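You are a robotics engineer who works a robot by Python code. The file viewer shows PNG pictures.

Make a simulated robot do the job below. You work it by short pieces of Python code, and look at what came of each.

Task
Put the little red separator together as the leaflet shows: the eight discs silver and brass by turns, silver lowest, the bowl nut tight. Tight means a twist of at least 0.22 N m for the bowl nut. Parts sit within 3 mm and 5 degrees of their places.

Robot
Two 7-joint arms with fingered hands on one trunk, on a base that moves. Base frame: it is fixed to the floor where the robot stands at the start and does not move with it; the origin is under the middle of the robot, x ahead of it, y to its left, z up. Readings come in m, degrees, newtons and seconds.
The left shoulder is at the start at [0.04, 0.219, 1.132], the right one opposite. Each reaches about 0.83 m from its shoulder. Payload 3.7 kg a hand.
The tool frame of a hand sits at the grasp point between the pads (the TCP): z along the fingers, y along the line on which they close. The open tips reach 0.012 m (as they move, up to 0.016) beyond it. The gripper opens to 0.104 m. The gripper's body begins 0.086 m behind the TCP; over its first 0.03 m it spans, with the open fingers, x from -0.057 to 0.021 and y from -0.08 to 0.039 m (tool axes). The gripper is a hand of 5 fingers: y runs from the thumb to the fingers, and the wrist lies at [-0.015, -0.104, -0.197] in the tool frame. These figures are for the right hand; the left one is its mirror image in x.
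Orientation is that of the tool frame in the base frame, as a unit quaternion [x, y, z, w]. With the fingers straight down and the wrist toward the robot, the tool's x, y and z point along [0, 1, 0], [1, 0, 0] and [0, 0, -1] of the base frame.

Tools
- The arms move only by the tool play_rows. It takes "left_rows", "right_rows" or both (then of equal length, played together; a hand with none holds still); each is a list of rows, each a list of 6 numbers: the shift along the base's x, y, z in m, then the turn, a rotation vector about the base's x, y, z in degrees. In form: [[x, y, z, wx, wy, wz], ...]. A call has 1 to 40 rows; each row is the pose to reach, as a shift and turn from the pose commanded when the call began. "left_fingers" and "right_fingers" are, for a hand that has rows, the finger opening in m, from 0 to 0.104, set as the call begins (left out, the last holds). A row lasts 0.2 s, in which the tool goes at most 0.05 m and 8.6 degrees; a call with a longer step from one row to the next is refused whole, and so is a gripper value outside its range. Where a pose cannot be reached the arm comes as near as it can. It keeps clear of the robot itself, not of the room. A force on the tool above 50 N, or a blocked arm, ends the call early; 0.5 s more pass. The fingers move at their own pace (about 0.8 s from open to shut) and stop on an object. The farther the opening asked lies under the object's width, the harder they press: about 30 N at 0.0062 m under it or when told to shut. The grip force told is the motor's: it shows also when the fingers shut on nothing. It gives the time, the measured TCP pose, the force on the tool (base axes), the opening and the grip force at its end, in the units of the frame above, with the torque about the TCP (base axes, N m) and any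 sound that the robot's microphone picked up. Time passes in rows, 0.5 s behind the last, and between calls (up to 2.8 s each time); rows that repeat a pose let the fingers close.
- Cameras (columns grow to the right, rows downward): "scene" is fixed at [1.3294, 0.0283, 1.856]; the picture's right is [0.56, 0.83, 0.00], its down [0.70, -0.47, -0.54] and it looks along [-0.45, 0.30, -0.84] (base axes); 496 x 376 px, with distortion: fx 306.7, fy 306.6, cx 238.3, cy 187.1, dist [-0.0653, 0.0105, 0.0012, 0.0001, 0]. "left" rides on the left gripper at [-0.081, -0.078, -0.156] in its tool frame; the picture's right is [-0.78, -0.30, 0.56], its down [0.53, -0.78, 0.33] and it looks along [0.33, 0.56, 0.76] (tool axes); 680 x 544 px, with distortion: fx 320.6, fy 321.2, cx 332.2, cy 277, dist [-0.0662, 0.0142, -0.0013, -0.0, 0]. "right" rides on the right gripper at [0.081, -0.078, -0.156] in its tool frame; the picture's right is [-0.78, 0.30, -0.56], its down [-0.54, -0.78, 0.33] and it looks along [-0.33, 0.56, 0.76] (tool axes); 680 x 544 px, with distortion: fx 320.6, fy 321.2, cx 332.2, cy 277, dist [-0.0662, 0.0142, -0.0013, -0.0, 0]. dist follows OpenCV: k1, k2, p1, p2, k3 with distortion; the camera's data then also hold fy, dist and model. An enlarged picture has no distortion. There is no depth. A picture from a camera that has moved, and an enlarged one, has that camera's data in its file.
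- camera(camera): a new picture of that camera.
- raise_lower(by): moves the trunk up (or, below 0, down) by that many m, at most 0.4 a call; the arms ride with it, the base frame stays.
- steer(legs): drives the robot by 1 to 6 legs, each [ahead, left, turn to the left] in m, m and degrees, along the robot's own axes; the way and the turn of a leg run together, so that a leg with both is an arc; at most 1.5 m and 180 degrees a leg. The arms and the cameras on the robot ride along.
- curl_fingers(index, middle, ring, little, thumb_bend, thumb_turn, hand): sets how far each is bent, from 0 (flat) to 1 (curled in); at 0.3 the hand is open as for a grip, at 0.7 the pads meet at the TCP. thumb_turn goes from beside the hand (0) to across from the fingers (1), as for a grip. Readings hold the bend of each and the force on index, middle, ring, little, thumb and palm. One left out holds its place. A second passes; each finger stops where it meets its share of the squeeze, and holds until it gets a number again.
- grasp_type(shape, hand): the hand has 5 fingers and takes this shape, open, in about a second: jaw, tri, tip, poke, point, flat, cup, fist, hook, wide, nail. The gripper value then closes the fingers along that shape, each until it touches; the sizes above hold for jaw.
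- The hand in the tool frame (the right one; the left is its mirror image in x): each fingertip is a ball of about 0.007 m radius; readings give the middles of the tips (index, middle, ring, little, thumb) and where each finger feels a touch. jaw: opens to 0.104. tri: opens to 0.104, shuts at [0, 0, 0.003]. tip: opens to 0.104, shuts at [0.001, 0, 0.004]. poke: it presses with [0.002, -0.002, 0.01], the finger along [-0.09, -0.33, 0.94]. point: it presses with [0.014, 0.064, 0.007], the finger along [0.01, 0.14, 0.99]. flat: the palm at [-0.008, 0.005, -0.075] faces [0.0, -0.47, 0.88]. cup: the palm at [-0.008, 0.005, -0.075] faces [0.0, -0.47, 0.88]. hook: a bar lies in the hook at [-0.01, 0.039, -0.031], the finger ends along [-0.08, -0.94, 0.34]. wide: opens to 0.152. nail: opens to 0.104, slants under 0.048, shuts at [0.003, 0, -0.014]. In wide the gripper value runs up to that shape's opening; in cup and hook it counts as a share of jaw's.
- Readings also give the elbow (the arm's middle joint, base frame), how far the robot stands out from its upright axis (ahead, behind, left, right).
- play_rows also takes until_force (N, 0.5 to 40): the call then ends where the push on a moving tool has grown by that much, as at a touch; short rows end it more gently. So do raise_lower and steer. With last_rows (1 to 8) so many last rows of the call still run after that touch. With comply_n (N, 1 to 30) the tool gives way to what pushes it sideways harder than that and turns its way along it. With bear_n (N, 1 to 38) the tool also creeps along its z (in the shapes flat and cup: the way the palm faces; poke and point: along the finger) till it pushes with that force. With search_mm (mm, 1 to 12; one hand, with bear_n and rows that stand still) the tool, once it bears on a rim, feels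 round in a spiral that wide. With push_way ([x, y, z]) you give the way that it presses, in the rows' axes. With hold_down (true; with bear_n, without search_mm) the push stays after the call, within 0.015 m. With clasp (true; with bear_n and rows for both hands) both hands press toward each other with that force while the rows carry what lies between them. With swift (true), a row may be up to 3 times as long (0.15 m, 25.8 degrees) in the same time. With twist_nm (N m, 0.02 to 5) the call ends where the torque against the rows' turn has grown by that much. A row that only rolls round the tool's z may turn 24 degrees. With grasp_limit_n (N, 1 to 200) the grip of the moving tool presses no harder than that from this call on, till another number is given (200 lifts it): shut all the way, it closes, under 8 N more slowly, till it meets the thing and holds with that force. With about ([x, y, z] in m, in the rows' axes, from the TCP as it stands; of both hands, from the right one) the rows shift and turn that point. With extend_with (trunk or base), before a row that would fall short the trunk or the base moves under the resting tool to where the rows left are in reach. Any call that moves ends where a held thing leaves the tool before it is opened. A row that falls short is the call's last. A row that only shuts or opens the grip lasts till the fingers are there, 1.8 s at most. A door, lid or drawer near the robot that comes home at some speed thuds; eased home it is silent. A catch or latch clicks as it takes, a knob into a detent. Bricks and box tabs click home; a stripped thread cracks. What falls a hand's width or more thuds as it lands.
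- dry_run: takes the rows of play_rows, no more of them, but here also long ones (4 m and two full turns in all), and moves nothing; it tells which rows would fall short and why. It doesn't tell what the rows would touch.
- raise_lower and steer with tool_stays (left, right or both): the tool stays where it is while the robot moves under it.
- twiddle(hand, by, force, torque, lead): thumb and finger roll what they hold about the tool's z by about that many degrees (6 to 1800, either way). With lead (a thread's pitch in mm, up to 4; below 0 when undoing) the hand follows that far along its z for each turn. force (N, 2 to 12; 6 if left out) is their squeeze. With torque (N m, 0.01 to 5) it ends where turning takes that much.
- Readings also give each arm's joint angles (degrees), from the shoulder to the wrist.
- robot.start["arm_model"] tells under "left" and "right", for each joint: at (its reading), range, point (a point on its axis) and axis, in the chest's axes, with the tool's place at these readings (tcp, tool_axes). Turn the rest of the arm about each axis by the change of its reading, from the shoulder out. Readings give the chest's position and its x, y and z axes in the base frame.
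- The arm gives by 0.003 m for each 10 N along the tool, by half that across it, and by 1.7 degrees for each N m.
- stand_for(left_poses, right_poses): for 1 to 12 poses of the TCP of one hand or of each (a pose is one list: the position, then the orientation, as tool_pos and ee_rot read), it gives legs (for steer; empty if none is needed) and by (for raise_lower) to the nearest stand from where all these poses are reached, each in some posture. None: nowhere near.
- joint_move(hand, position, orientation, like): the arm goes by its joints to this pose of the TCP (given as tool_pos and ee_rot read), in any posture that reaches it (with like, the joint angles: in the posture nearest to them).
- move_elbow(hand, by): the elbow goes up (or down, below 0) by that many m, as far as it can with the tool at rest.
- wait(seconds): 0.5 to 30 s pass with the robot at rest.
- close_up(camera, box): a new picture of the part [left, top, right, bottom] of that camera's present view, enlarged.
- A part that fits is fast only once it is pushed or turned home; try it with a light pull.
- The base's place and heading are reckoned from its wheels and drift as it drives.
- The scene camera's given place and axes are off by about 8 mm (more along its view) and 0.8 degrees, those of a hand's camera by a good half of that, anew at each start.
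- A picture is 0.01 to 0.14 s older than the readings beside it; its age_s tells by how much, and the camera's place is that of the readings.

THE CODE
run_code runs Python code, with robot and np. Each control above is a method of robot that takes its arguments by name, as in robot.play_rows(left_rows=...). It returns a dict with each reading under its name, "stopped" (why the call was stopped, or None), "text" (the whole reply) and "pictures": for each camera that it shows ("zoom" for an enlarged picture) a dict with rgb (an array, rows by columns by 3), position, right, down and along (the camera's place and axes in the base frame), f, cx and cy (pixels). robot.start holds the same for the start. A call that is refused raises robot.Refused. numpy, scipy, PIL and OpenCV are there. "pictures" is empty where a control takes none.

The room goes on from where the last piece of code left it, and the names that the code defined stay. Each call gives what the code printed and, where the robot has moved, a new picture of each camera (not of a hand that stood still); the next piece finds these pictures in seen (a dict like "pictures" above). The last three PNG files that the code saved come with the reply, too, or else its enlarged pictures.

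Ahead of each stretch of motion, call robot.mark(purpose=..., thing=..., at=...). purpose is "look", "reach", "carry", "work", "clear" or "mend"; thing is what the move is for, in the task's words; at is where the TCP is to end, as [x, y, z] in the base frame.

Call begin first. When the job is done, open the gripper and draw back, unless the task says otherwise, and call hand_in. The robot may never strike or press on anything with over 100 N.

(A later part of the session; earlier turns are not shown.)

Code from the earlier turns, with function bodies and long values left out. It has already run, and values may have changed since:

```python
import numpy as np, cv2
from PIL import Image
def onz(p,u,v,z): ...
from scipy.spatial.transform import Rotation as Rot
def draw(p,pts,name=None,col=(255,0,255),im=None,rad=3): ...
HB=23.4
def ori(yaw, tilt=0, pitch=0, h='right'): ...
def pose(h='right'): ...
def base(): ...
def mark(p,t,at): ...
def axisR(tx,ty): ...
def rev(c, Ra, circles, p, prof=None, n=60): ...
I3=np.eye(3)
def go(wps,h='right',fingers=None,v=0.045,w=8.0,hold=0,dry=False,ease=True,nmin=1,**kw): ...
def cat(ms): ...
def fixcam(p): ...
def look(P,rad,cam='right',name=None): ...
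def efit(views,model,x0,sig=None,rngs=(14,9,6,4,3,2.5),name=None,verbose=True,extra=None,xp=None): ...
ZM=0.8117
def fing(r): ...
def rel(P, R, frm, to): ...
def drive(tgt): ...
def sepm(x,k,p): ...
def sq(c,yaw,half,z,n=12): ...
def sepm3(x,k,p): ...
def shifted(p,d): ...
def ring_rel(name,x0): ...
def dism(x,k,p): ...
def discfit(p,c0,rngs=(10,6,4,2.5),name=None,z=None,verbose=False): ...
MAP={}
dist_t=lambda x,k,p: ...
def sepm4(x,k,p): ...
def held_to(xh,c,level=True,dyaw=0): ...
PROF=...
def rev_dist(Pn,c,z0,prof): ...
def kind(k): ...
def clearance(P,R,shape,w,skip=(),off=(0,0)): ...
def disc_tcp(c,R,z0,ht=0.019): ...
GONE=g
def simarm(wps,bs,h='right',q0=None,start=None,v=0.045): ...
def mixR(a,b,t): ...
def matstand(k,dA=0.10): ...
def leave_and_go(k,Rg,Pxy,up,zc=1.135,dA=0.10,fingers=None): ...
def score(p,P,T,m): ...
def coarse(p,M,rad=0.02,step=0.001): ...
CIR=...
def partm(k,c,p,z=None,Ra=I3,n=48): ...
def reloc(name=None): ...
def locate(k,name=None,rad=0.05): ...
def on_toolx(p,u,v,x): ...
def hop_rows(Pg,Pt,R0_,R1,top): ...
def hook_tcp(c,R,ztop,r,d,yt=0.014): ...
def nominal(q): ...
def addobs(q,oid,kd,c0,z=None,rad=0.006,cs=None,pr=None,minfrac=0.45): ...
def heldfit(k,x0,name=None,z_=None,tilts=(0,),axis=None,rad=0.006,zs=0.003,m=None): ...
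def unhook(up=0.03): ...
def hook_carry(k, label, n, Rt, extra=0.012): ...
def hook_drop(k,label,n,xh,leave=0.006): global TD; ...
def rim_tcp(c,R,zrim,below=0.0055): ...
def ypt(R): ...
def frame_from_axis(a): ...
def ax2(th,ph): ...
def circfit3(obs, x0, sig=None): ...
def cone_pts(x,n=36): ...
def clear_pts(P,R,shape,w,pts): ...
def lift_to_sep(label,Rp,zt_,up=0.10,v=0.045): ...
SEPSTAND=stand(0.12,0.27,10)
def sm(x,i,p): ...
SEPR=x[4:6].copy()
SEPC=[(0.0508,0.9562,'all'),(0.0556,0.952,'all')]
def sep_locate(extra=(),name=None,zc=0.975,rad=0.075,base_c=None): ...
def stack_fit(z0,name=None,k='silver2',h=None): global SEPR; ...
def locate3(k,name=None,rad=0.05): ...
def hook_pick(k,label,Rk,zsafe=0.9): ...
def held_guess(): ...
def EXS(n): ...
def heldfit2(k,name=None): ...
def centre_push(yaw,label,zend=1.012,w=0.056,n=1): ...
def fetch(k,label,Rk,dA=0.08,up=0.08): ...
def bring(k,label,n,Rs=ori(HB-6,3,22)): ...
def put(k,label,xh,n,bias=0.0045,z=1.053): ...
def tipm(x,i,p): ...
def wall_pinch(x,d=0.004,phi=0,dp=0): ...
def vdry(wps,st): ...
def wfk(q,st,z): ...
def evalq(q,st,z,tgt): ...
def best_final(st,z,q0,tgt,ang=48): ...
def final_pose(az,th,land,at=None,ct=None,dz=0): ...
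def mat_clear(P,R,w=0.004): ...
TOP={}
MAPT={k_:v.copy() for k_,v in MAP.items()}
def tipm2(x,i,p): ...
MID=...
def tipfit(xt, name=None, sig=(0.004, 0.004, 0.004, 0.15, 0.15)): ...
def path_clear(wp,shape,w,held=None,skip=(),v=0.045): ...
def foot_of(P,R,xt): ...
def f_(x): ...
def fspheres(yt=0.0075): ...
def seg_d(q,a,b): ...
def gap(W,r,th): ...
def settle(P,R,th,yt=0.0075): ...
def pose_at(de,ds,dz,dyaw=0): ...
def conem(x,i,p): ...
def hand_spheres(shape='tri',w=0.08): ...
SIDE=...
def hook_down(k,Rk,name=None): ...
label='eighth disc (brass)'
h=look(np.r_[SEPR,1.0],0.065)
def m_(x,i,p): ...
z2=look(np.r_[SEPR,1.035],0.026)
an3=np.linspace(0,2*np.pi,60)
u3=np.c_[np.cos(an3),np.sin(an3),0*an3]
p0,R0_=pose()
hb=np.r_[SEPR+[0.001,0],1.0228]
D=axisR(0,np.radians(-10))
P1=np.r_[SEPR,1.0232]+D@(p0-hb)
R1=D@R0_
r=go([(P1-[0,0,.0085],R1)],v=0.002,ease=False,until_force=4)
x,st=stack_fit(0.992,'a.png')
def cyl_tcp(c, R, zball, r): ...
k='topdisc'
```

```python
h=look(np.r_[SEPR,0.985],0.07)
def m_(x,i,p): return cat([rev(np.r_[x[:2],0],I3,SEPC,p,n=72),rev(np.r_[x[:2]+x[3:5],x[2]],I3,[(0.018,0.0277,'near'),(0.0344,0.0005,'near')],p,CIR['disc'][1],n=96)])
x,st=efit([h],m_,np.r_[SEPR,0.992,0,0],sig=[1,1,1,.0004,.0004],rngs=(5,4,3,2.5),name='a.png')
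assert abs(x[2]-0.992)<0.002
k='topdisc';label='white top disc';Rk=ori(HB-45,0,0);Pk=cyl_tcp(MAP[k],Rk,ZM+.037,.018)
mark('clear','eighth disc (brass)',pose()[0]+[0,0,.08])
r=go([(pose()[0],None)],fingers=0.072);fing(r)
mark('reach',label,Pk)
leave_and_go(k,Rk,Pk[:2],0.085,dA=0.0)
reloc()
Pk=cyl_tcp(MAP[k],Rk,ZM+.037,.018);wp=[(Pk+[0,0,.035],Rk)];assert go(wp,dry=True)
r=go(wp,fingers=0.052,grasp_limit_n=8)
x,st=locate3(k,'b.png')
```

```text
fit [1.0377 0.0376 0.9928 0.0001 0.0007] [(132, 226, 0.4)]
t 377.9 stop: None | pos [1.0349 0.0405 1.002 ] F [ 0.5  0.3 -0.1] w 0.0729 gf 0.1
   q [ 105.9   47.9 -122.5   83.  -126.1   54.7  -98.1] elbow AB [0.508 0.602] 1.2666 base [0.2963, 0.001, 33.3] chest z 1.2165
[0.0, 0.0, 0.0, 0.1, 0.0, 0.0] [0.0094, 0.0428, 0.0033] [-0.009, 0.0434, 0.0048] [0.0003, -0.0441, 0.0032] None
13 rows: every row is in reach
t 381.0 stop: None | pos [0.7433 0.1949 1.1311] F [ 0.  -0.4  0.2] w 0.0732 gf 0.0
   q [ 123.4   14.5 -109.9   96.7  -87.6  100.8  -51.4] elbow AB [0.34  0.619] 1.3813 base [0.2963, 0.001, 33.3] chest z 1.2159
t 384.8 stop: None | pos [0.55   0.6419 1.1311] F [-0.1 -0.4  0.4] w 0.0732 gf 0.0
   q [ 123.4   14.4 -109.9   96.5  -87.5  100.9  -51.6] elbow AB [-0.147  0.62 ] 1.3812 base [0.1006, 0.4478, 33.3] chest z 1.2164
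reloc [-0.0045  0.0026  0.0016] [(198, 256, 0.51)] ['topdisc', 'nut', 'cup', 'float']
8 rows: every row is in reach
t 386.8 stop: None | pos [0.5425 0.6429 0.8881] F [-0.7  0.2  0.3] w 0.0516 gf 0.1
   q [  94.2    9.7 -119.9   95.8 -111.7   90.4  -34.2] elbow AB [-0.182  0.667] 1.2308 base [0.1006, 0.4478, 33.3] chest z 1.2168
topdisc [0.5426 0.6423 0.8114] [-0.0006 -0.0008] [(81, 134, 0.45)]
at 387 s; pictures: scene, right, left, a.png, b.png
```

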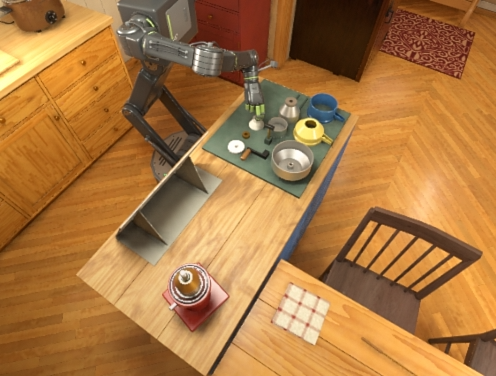

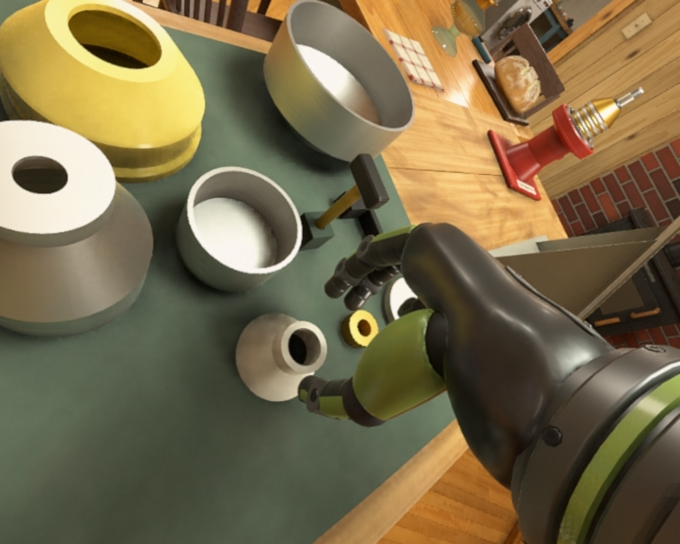

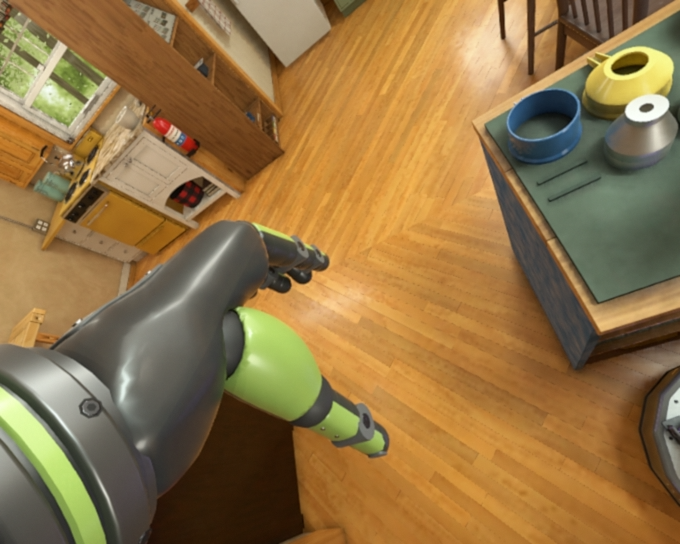

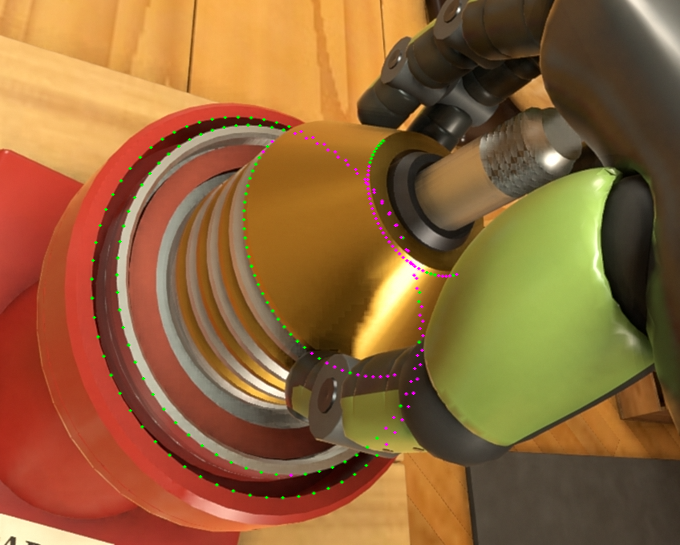

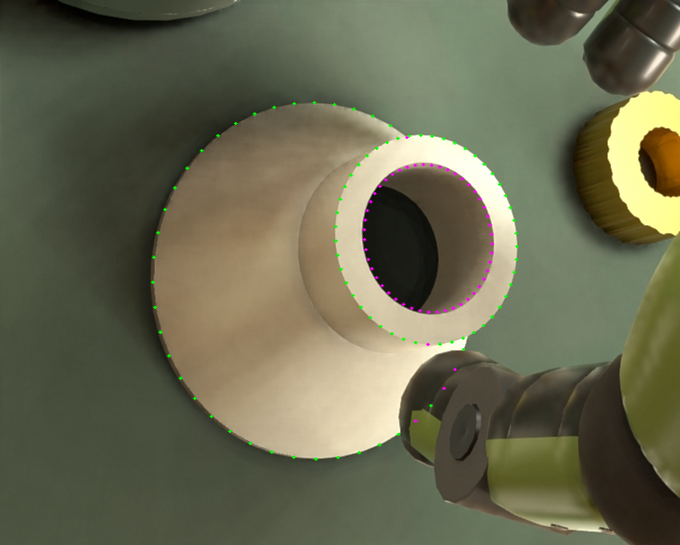

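```python
S2={'sep':look(np.r_[SEPR,0.99],0.08,name='c.png'),'MAP':{k_:v.copy() for k_,v in MAP.items()}}
for k_,rad,h in [('yellow',.10,.03),('tank',.10,.04),('tap',.06,.05),('cup',.055,.02),('hood',.075,.045)]: S2[k_]=look(np.r_[MAP[k_],ZM+h],rad)
CIR['topdisc']=([(0.018,0.043,'all'),(0.013,0.043,'all'),(0.0347,0.0005,'vis')],CIR['topdisc'][1])
x,st=locate3(k)
Pk=cyl_tcp(MAP[k],Rk,ZM+.0365,.018);print(clearance(Pk,Rk,'tri',0.052))
r=go([(Pk+[0,0,.015],Rk),(Pk,Rk)],v=0.012);assert not r['stopped']
r=go([(pose()[0],None)],fingers=0.0,grasp_limit_n=8);fing(r)
def held_general(k,c_t,name=None,rad=0.05,hc=0.02,Ra0=None):
    # c_t: guess of the part's bottom centre in the tool frame
    p_,R_=pose();c=p_+R_@c_t;z_=look(c+[0,0,hc],rad)
    return heldfit(k,np.r_[c,0,0] if Ra0 is None else np.r_[c,Ra0],name,z_=z_,rad=0.004,zs=0.002)
ct=pose()[1].T@(np.r_[MAP[k],ZM]-pose()[0]);xh,st=held_general(k,ct,'a.png')
```

```text
topdisc [0.5426 0.6423 0.8113] [ 0. -0.] [(129, 134, 0.37)]
(np.float64(0.0081), 'topdisc')
t 388.1 stop: None | pos [0.5431 0.6421 0.8522] F [0.7 0.1 0. ] w 0.0516 gf 0.0
   q [  86.8    9.9 -118.4   92.3 -118.2   90.9  -35.1] elbow AB [-0.177  0.662] 1.1934 base [0.1006, 0.4479, 33.3] chest z 1.2177
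t 390.0 stop: None | pos [0.5412 0.6423 0.8519] F [ 0.3 -0.1  0.7] w 0.026 gf 8.4
   q [  86.9    9.9 -118.4   92.5 -118.2   91.   -35. ] elbow AB [-0.177  0.662] 1.1934 base [0.1006, 0.4479, 33.3] chest z 1.2176
[4.5, 3.7, 0.0, 0.0, 7.7, 0.0] [0.0088, 0.0214, 0.0038] [-0.0092, 0.0203, 0.0039] [-0.0002, -0.0221, 0.0027] [[0.0066, 0.0157, 0.0042], [-0.0047, 0.0169, 0.0085], None, None, [0.0022, -0.0175, 0.0029]]
held [0.5429 0.6417 0.8115] tilt [0.  0.7] rel tcp [ 0.0017 -0.0006 -0.0404] [(122, 133, 0.31)]
at 390 s; pictures: scene, right, c.png, a.png
```

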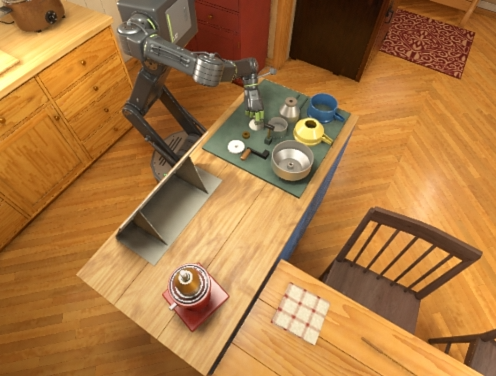

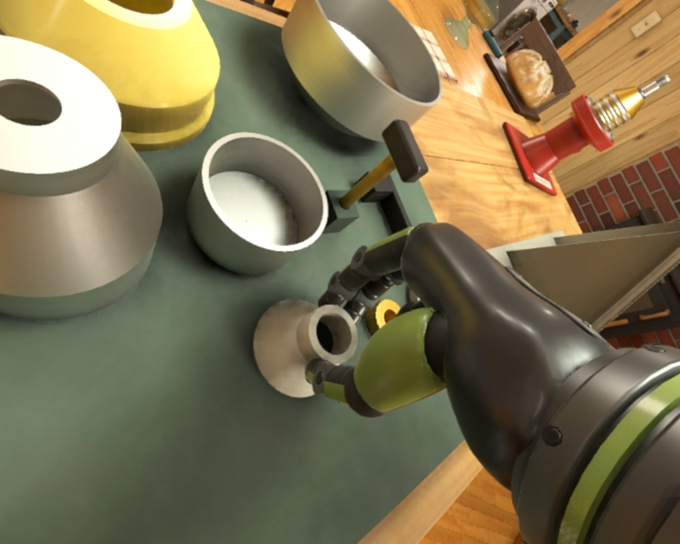

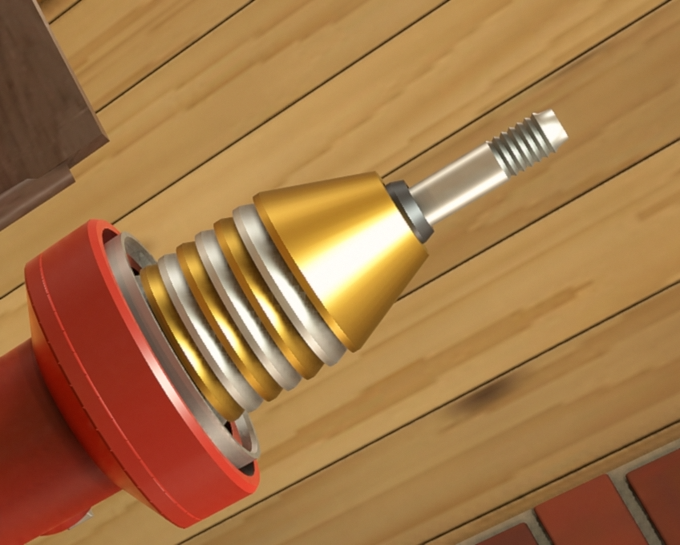

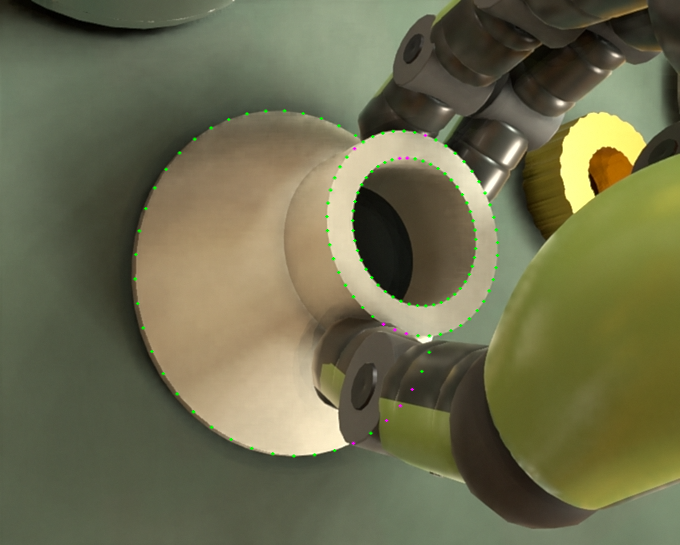

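```python
def carry(label,Rp,zt_,zend,up=0.12,v=0.045,off=(0,0)):
    p0,R0_=pose();Pp,Rl=rel(np.r_[SEPR+off,zt_],Rp,SEPSTAND,base());mark('carry',label,np.r_[SEPR+off,zend])
    wp=[(p0+[0,0,up],R0_),(np.r_[p0[:2]*.7+Pp[:2]*.3,zt_],mixR(R0_,Rl,.3)),(Pp,Rl)]
    assert go(wp,dry=True,v=v)
    r=go(wp,v=v);fing(r);assert not r['stopped']
carry(label,ori(0,0,0),1.15,1.04,up=0.16);GONE.add(k)
xh,st=held_general(k,ct);assert st[0][0]>80
r=drive(SEPSTAND);fing(r)
x,st=sep_locate([(0.992,[(0.0344,0.0005,'near')],None)],name='b.png')
xh,st=held_general(k,ct,'a.png')
```

```text
17 rows: every row is in reach
t 393.8 stop: None | pos [0.8446 0.4862 1.1491] F [-0.1 -0.1 -0.2] w 0.0249 gf 7.7
   q [ 114.8   42.7 -109.2   66.3 -103.2   74.6 -122.2] elbow AB [-0.005  0.604] 1.3135 base [0.1006, 0.4479, 33.3] chest z 1.2159
[4.7, 3.3, 0.0, 0.0, 7.5, 0.1] [0.0088, 0.0214, 0.0038] [-0.009, 0.0193, 0.0041] [0.0014, -0.0217, 0.003] [[0.0078, 0.0161, 0.0039], [-0.0047, 0.0162, 0.0076], None, None, [0.0017, -0.0168, 0.0043]]
held [0.8452 0.4878 1.1091] tilt [0.5 1.9] rel tcp [ 0.0006  0.0016 -0.04  ] [(117, 133, 0.41)]
t 397.0 stop: None | pos [1.0374 0.0396 1.1499] F [ 0.1 -0.1 -0.3] w 0.0256 gf 8.2
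   q [ 114.8   42.6 -109.2   66.4 -103.4   74.5 -122. ] elbow AB [0.485 0.604] 1.3139 base [0.2956, 0.0016, 33.2] chest z 1.2167
[4.4, 3.6, 0.0, 0.1, 7.7, 0.0] [0.0088, 0.0214, 0.0038] [-0.009, 0.0193, 0.0041] [0.0004, -0.0218, 0.0027] [[0.008, 0.0163, 0.0039], [-0.0051, 0.0161, 0.0085], None, None, [0.001, -0.0168, 0.0029]]
sep [1.0409 0.0429 0.0002] [0.0034 0.0057] [(120, 163, 0.28)]
held [1.0378 0.0411 1.1101] tilt [0.7 2.1] rel tcp [ 0.0004  0.0015 -0.0398] [(123, 133, 0.4)]
at 397 s; pictures: scene, right, left, b.png, a.png
```

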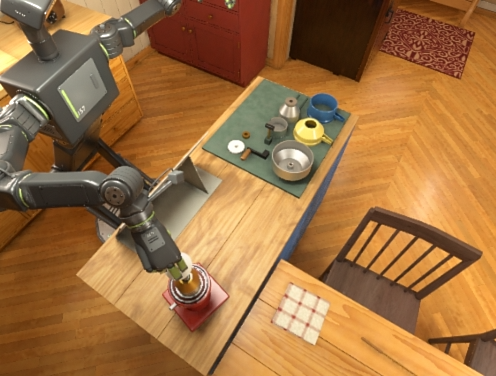

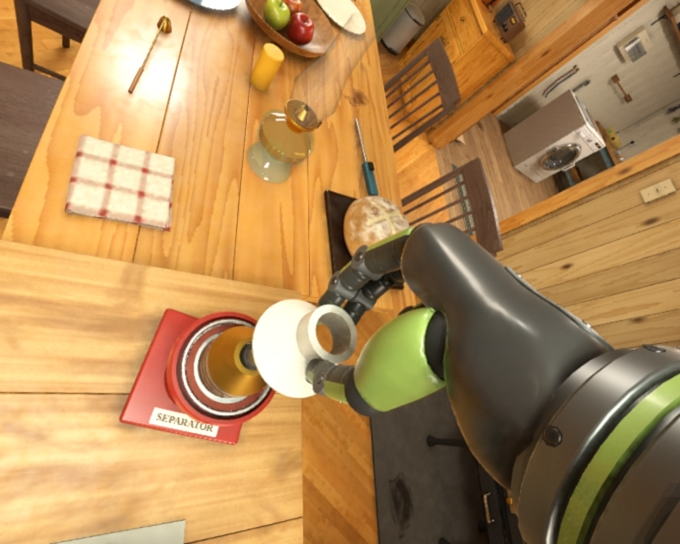

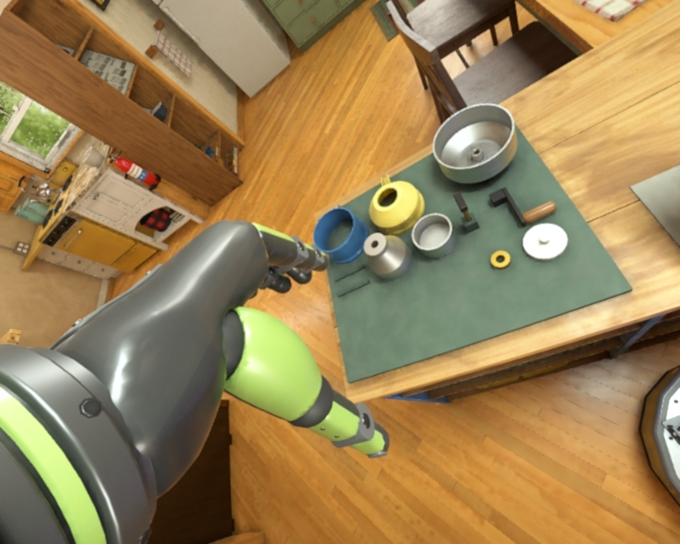

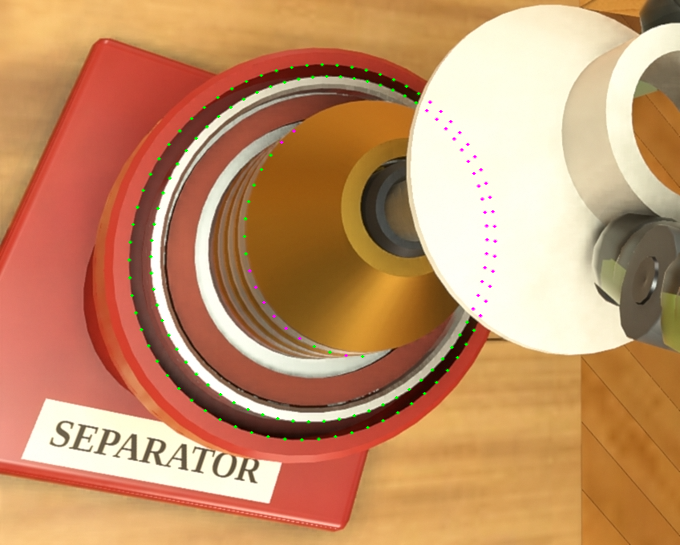

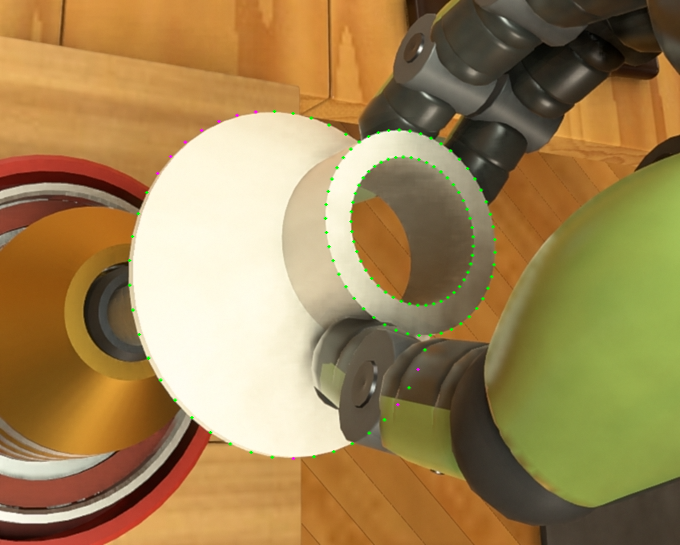

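```python
P,R=held_to(xh,np.r_[SEPR-[0.001,0.0005],1.010])
wp=[(P+[0,0,.06],R),(P,R)];assert go(wp,dry=True,v=0.02)
r=go(wp,v=0.02);fing(r)
def joint_fit(k,xh0,name=None,extra=(),rad=0.07,zc=1.01,sepc=None):
    h=look(np.r_[SEPR,zc],rad)
    def m_(x,i,p):
        c=x[:3];Ra=axisR(x[6],x[7])
        return cat([rev(c,I3,SEPC if sepc is None else sepc,p,n=72),rev(x[3:6],Ra,CIR[k][0],p,CIR[k][1],n=64)]+([rev(c,I3,list(extra),p,n=32)] if extra else []))
    x,st=efit([h],m_,np.r_[SEPR,0,xh0],sig=[1,1,.0005,1,1,.0005,.02,.02],rngs=(6,4,3,2.5),name=name,verbose=False)
    print('sep',x[:3],'part',x[3:6],'tilt',np.degrees(x[6:]).round(1),'offset',x[3:5]-x[:2],st);return x,st
xh,st=held_general(k,ct,'b.png')
x,st=joint_fit(k,xh,'a.png',extra=[(0.0055,1.060,'all')])
```

```text
7 rows: every row is in reach
t 398.8 stop: None | pos [1.0367 0.0399 1.0496] F [ 0.6 -0.6 -0.5] w 0.0264 gf 7.8
   q [ 106.2   45.2 -112.5   73.8 -112.7   65.8 -110.9] elbow AB [0.496 0.611] 1.275 base [0.2957, 0.0015, 33.2] chest z 1.2161
[5.1, 2.6, 0.1, 0.1, 7.3, 0.0] [0.0088, 0.0214, 0.0038] [-0.0085, 0.0186, 0.0027] [0.0001, -0.0227, 0.0029] [[0.0081, 0.0161, 0.0043], [-0.0058, 0.0146, 0.0037], None, None, [0.0014, -0.0166, 0.0027]]
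held [1.0386 0.0401 1.0098] tilt [-1.1 -0.1] rel tcp [ 0.0019  0.0002 -0.0398] [(122, 133, 0.42)]
sep [1.0391 0.0432 0.0003] part [1.0387 0.0401 1.0097] tilt [-1.2 -0.1] offset [-0.0004 -0.0031] [(274, 354, 0.35)]
at 399 s; pictures: scene, right, b.png, a.png
```

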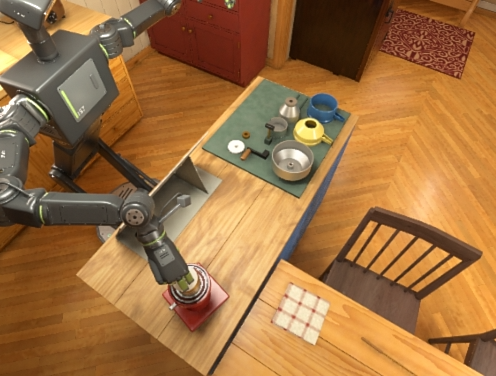

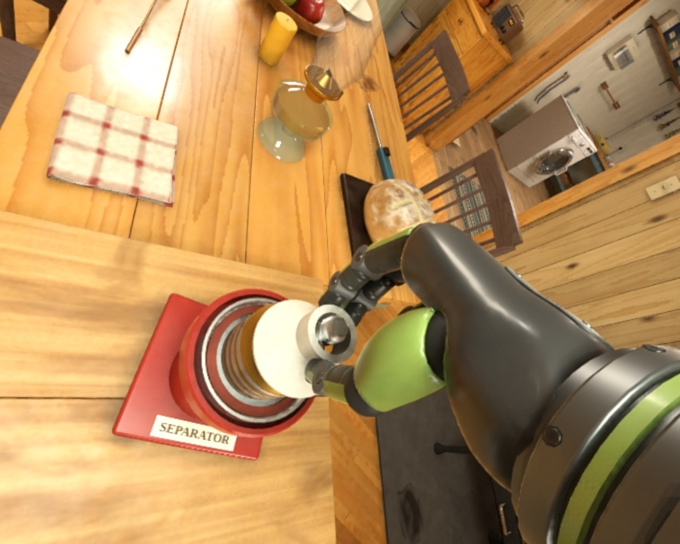

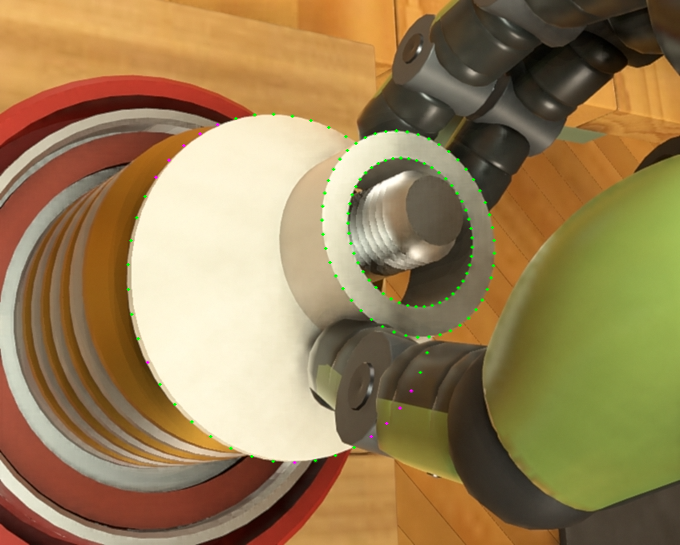

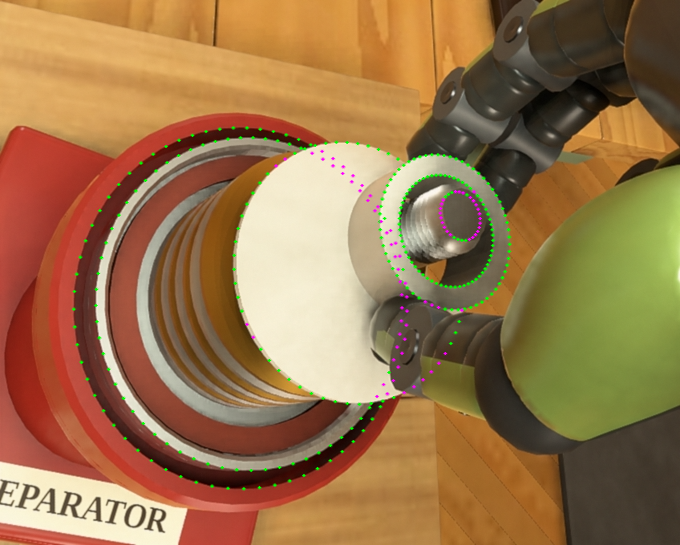

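```python
SEPR=x[:2].copy();p0,R0_=pose();d=np.array([0.0004,0.0025,0])
r=go([(p0+d+[0,0,-.002],R0_),(p0+d+[0,0,-.0145],R0_)],v=0.003,ease=False,until_force=4);fing(r)
xh,st=held_general(k,ct)
x,st=joint_fit(k,xh,'a.png')
```

```text
t 400.8 stop: stopped in row 6 (right hand): the force on the tool changed by as much as was asked; the commanded pose now lies on the row's line, as far along as the tool got | pos [1.0382 0.0438 1.0379] F [ 0.1 -0.8  0.7] w 0.0267 gf 7.6
   q [ 104.8   44.6 -112.6   73.3 -113.4   64.9 -109.9] elbow AB [0.491 0.615] 1.2711 base [0.2957, 0.0015, 33.2] chest z 1.2161
[4.8, 4.1, 0.0, 0.0, 7.6, 0.0] [0.0088, 0.0214, 0.0038] [-0.0085, 0.0186, 0.0027] [0.0005, -0.0221, 0.0031] [[0.0081, 0.0165, 0.0037], [-0.0074, 0.0152, 0.0051], None, None, [0.0003, -0.0161, 0.0032]]
held [1.0407 0.0442 0.9982] tilt [-0.6 -0.3] rel tcp [ 0.0025  0.0004 -0.0397] [(105, 133, 0.4)]
sep [ 1.0401  0.0435 -0.0003] part [1.0407 0.0441 0.9982] tilt [-0.8 -0.3] offset [0.0006 0.0006] [(257, 321, 0.33)]
at 401 s; pictures: scene, right, a.png
```

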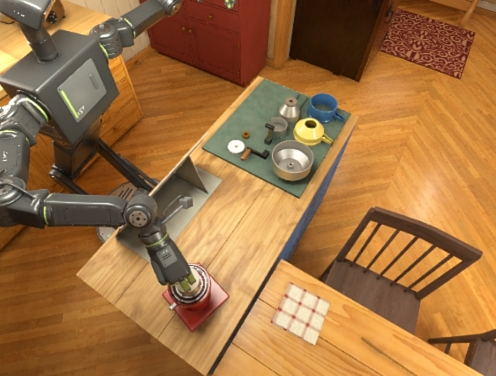

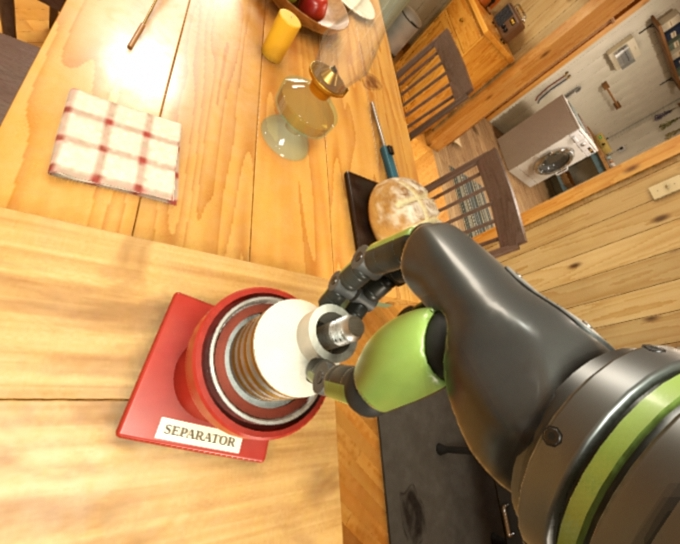

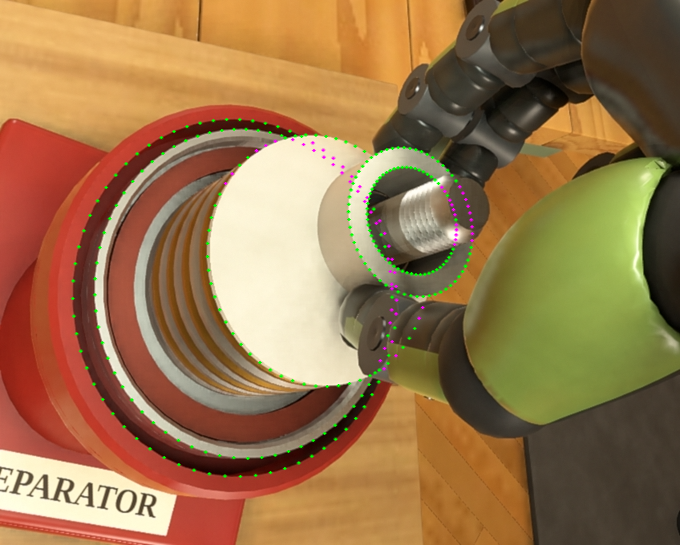

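```python
V=fixcam(robot.camera(camera='right')['pictures']['right']);PL1=look(np.r_[SEPR,0.82],0.125,name='c.png')
views=[SIDE['hood'],S2['hood'],MID['hood'],TOP['hood']];c0=[SIDE['MAP']['hood'],S2['MAP']['hood'],MAPT['hood'],MAPT['hood']]
def hoodm(x,i,p):
    rb,hs,rn,hn,ht,rh=x[:6];c=np.r_[x[6+2*i:8+2*i],ZM];pr=[(rb-.0002,0),(rb-.0002,hs),(rn-.0002,hn),(rn-.0002,ht-.0002)]
    return rev(c,I3,[(rb,0.0003,'vis'),(rb,hs,'vis'),(rn,hn,'vis'),(rn,ht,'all'),(rh,ht,'all')],p,pr,n=48)
x0=np.r_[.047,.045,.026,.080,.091,.0087,np.ravel(c0)]
for i,p in enumerate(views): x0[6+2*i:8+2*i]+=coarse(p,hoodm(x0,i,p),0.008,0.001)
xH,st=efit(views,hoodm,x0,rngs=(20,14,9,6,4,3,2.5),name='a.png');im=Image.open('a.png');w_,h_=im.size;Image.fromarray(np.vstack([np.array(im)[:,:w_//2],np.array(im)[:,w_//2:]])).save('a.png')
```

```text
fit [0.0463 0.041  0.0254 0.0835 0.0967 0.0086 0.5983 0.79   0.5851 0.7925 0.5915 0.7927 0.5924 0.793 ] [(149, 170, 0.48), (128, 170, 0.37), (143, 144, 0.59), (159, 160, 0.34)]
at 401 s; pictures: c.png, a.png
```

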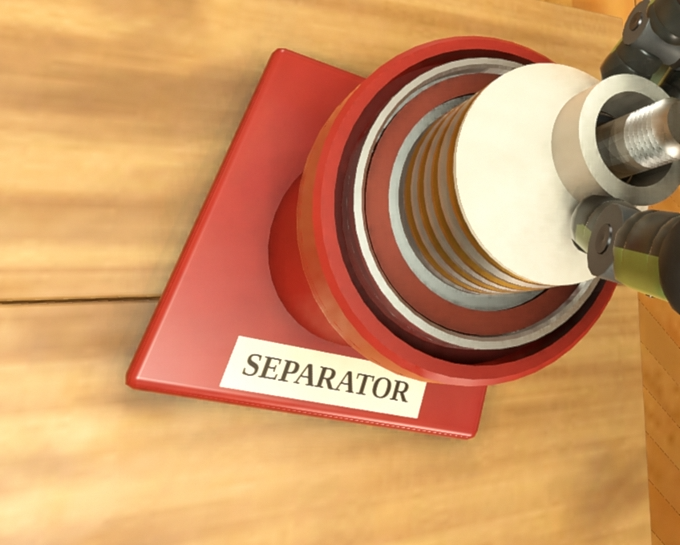

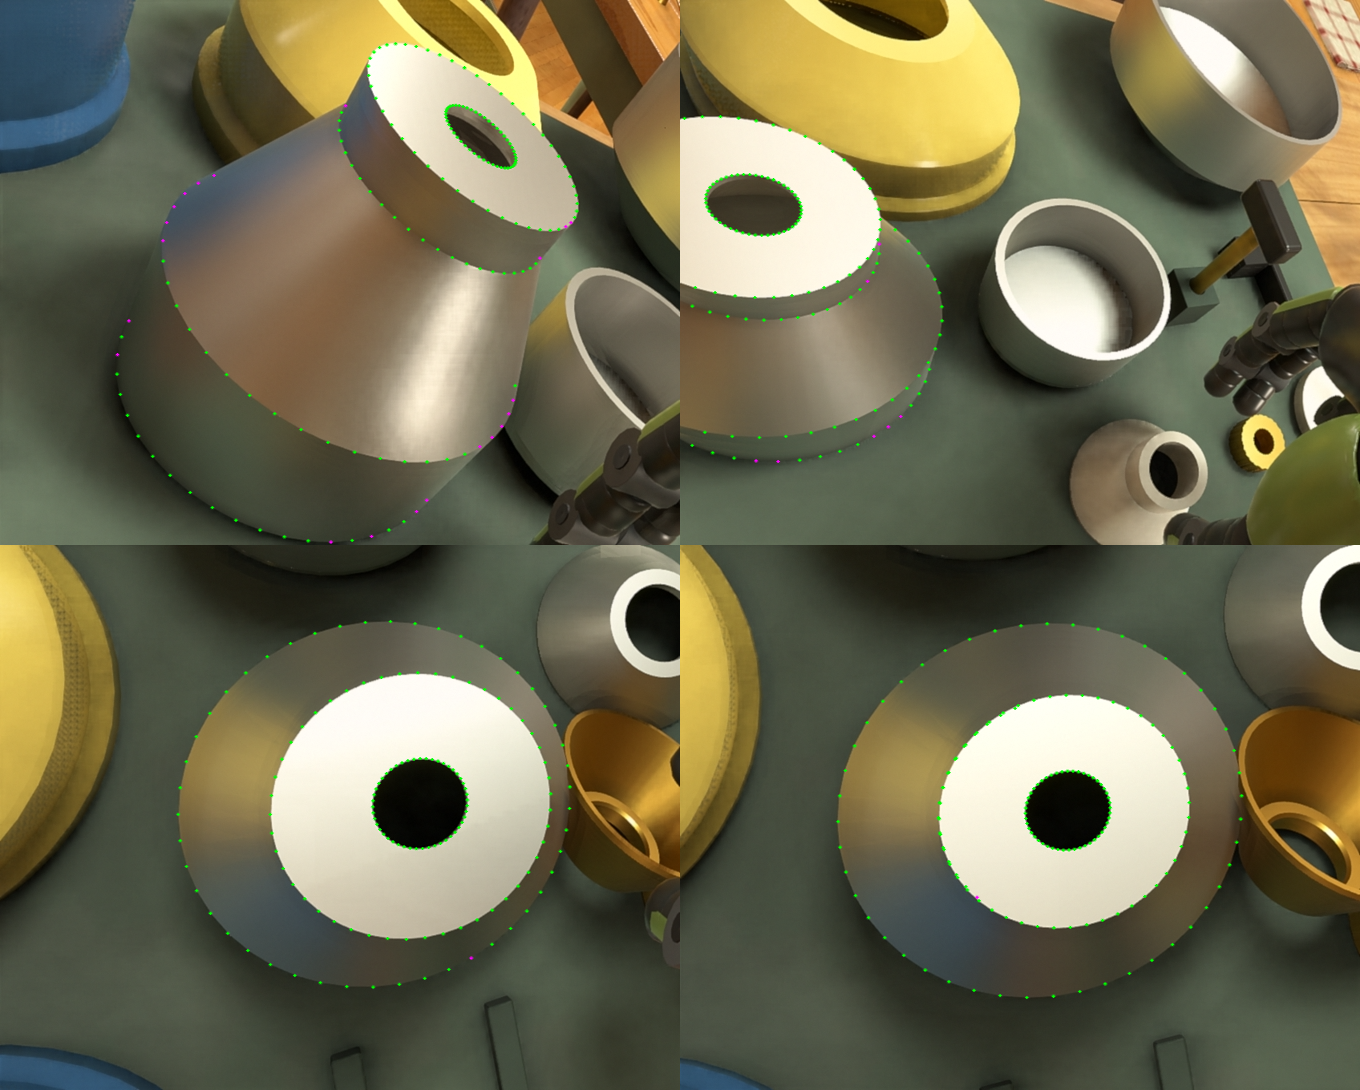

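```python
def platem(x,i,p):
    # label edges on the plate's top and the plate's left and front outline
    c=np.r_[x[:2],0];Rz=Rot.from_euler('z',x[2]).as_matrix();t=np.linspace(-1,1,25)[:,None];P=[];T=[]
    for a,b in[((-x[3],-0.07,0.806),(-x[3],0.07,0.806)),((-0.07,x[4],0.811),(0.07,x[4],0.811)),((-x[5],-0.038,0.816),(-x[5],0.038,0.816))]:
        a,b=np.array(a),np.array(b);P.append((a+b)/2+t*(b-a)/2);T.append(np.tile((b-a)/np.linalg.norm(b-a),(25,1)))
    return np.vstack(P)@Rz.T+c,np.vstack(T)@Rz.T,np.ones(75,bool)
for a,b,z in[((132,389),(470,438),0.806),((126,376),(274,52),0.811),((220,386),(417,419),0.816),((220,386),(239,336),0.816)]:
    d=onz(PL1,*b,z)-onz(PL1,*a,z);print(np.degrees(np.arctan2(d[1],d[0])).round(1),np.linalg.norm(d).round(4))
x,st=efit([PL1],platem,np.r_[SEPR,np.radians(10),0.0775,0.0775,0.071],sig=[.0005,.0005,1,1,1,1],rngs=(14,9,6,4,3),name='b.png');print(np.degrees(x[2]),base())
PLY=np.degrees(x[2])
PROF['hood']=[(0.0463,0),(0.0463,0.041),(0.0254,0.0835),(0.0254,0.0967)]
CIR['hood']=([(0.0463,0.0003,'vis'),(0.0463,0.041,'vis'),(0.0254,0.0835,'vis'),(0.0254,0.0967,'all'),(0.0086,0.0967,'all')],[(.0461,0),(.0461,.041),(.0252,.0835),(.0252,.0965)])
MAP['hood']=MAP['hood']+(xH[8:10]-S2['MAP']['hood'])
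k='hood';label='hood';Rk=ori(HB-20,0,0);Pk=cyl_tcp(MAP[k],Rk,ZM+.0915,.0254);print(clearance(Pk,Rk,'tri',0.07,skip=(k,)))
mark('clear','white top disc',pose()[0]+[0,0,.06])
r=go([(pose()[0],None)],fingers=0.068);fing(r)
z_=look(np.r_[SEPR,1.0],0.07,name='c.png')
mark('reach',label,Pk)
leave_and_go(k,Rk,Pk[:2],0.055,dA=0.03)
reloc('a.png')
```

```text
-80.2 0.1532
9.2 0.1502
-80.9 0.0891
10.0 0.0196
fit [1.0391 0.0432 0.1635 0.0783 0.0796 0.0725] [(75, 75, 0.08)]
9.369180338000833 [ 0.2957  0.0015 33.2   ]
(np.float64(0.0554), 'yellow')
t 402.2 stop: None | pos [1.0373 0.043  1.0381] F [-0.4  0.3  0.4] w 0.0692 gf 0.0
   q [ 104.9   44.7 -112.7   73.5 -113.4   64.9 -109.8] elbow AB [0.494 0.614] 1.2709 base [0.2957, 0.0015, 33.2] chest z 1.2161
[0.0, 0.0, 0.0, 0.0, 0.1, 0.0] [0.0087, 0.0408, 0.0043] [-0.0077, 0.0403, 0.0044] [0.0007, -0.0416, 0.0034] None
12 rows: every row is in reach
t 405.1 stop: None | pos [0.8205 0.2574 1.1351] F [ 0.7 -0.5  0.1] w 0.0693 gf 0.1
   q [ 114.1   15.5 -103.7   81.1 -103.1   89.   -86.2] elbow AB [0.343 0.642] 1.3386 base [0.2957, 0.0015, 33.2] chest z 1.2164
t 409.5 stop: None | pos [0.5855 0.7951 1.1339] F [-0.4 -0.3  1.1] w 0.0693 gf 0.0
   q [ 114.    15.4 -103.7   81.  -103.    89.   -86.2] elbow AB [-0.239  0.64 ] 1.3391 base [0.0637, 0.5273, 33.8] chest z 1.2158
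reloc [0.0019 0.0059 0.0025] [(196, 252, 0.6)] ['nut', 'hood', 'cup']
at 409 s; pictures: scene, right, left, b.png, c.png, a.png
```

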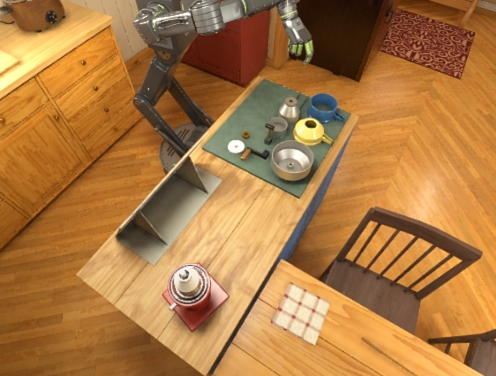

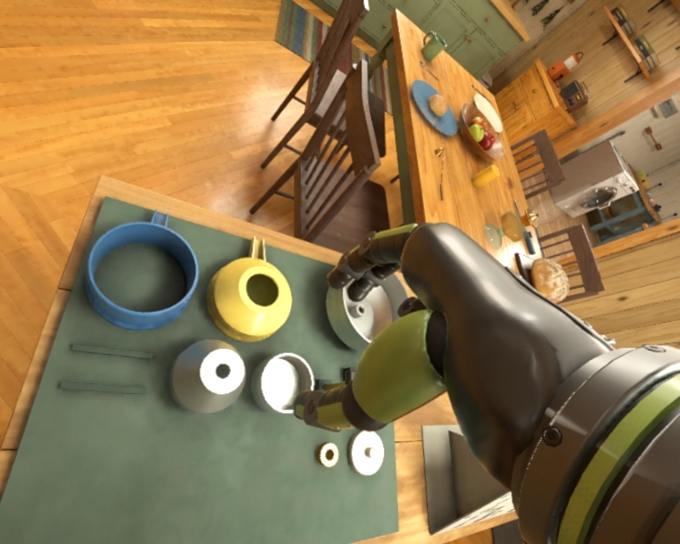

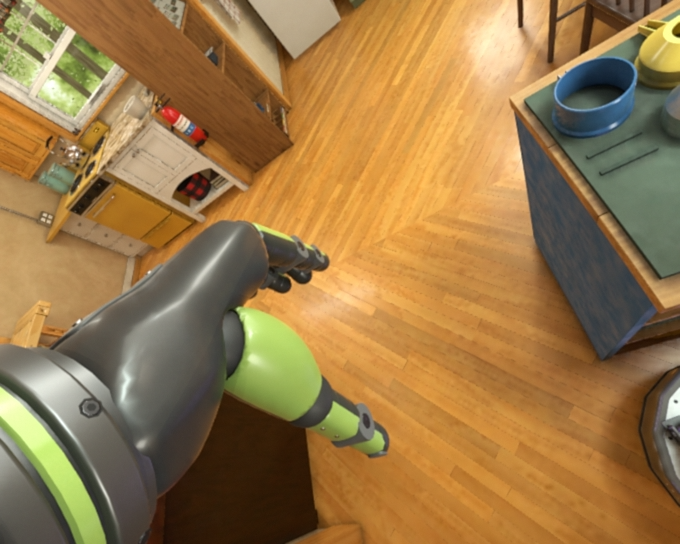

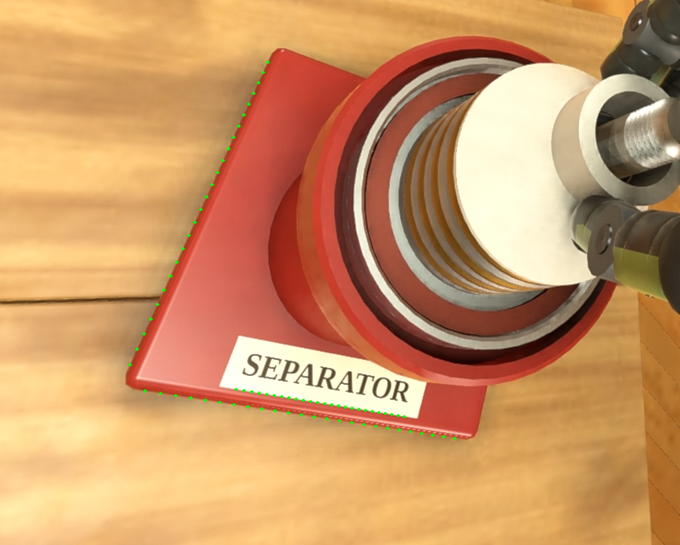

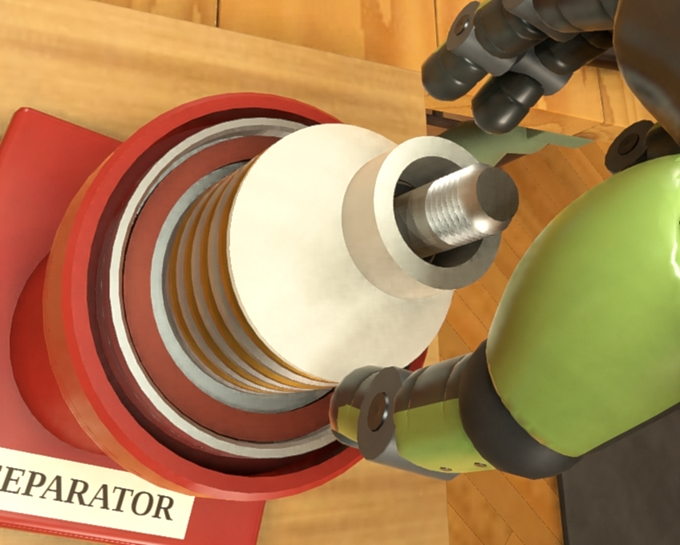

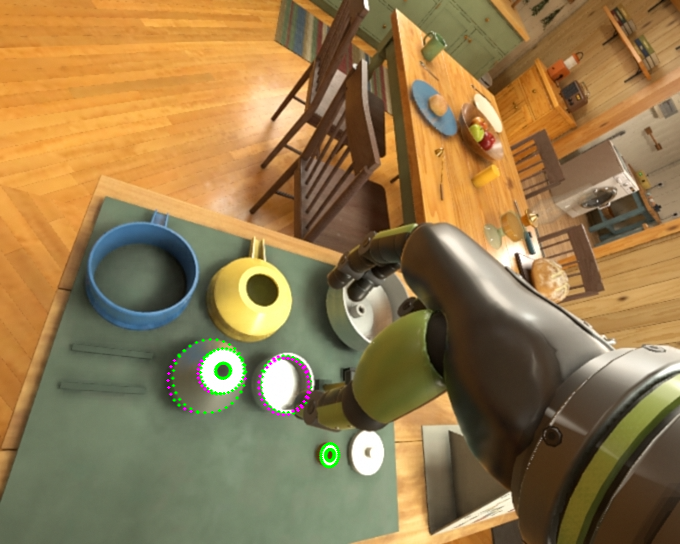

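```python
T2={'MAP':{k_:v.copy() for k_,v in MAP.items()}}
for k_,rad,h in [('yellow',.125,.03),('blue',.125,.03)]: T2[k_]=look(np.r_[MAP[k_],ZM+h],rad)
def locate3(k,name=None,rad=0.05,hc=0.014,cr=0.005):
    z_=look(np.r_[MAP[k],ZM+hc],rad);d=coarse(z_,partm(k,MAP[k],z_),cr,cr/8)
    x,st=efit([z_],lambda x,i,p:partm(k,x,p,x[2]),np.r_[MAP[k]+d,ZM],sig=[1,1,.002],rngs=(8,5,3,2.5),name=name,verbose=False);print(k,x,x[:2]-MAP[k],st);MAP[k]=x[:2].copy();return x,st
Pk=cyl_tcp(MAP[k],Rk,ZM+.0915,.0254);wp=[(Pk+[0,0,.03],Rk)];assert go(wp,dry=True)
r=go(wp,grasp_limit_n=14)
x,st=locate3(k,'b.png',0.065,0.05);assert st[0][0]>90
S3={'MAP':{k_:v.copy() for k_,v in MAP.items()}}
for k_,rad,h in [('yellow',.11,.03),('blue',.11,.03)]: S3[k_]=look(np.r_[MAP[k_],ZM+h],rad)
Pk=cyl_tcp(MAP[k],Rk,0.5*(ZM+x[2])+.0912,.0254);print(clearance(Pk,Rk,'tri',0.068))
r=go([(Pk+[0,0,.014],Rk),(Pk,Rk)],v=0.012);assert not r['stopped']
r=go([(pose()[0],None)],fingers=0.0,grasp_limit_n=14);fing(r)
ct=pose()[1].T@(np.r_[MAP[k],ZM]-pose()[0]);xh,st=held_general(k,ct,'a.png',rad=0.065,hc=0.05)
```

```text
7 rows: every row is in reach
t 411.4 stop: None | pos [0.586  0.7966 0.9356] F [ 0.2 -0.1 -0.6] w 0.0693 gf 0.0
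   q [  95.7   13.2 -114.    82.4 -119.    76.4  -71.6] elbow AB [-0.253  0.664] 1.2376 base [0.0637, 0.5273, 33.8] chest z 1.2158
hood [0.5866 0.7972 0.8108] [-0.0001 -0.0012] [(158, 175, 0.51)]
(np.float64(0.0086), 'hood')
t 412.7 stop: None | pos [0.5853 0.7982 0.9069] F [0.4 0.7 0.6] w 0.0693 gf 0.2
   q [  92.6   11.6 -115.5   79.9 -121.1   75.2  -69.9] elbow AB [-0.263  0.669] 1.2218 base [0.0637, 0.5273, 33.8] chest z 1.2158
t 414.2 stop: None | pos [0.5857 0.7983 0.9065] F [ 0.7  0.8 -0.8] w 0.0413 gf 14.1
   q [  92.6   11.6 -115.5   79.8 -121.1   75.1  -70. ] elbow AB [-0.264  0.666] 1.219 base [0.0637, 0.5273, 33.8] chest z 1.2157
[5.7, 5.0, 0.1, 0.0, 10.7, 0.1] [0.0085, 0.0269, 0.0037] [-0.0096, 0.0273, 0.0045] [0.0002, -0.0308, 0.0032] [[0.0095, 0.0222, 0.0038], [-0.0089, 0.0217, 0.0047], None, None, [0.0002, -0.0248, 0.0031]]
held [0.586  0.7972 0.8111] tilt [-0.2 -0.3] rel tcp [ 0.0003 -0.0011 -0.0954] [(141, 172, 0.49)]
at 414 s; pictures: scene, right, b.png, a.png
```

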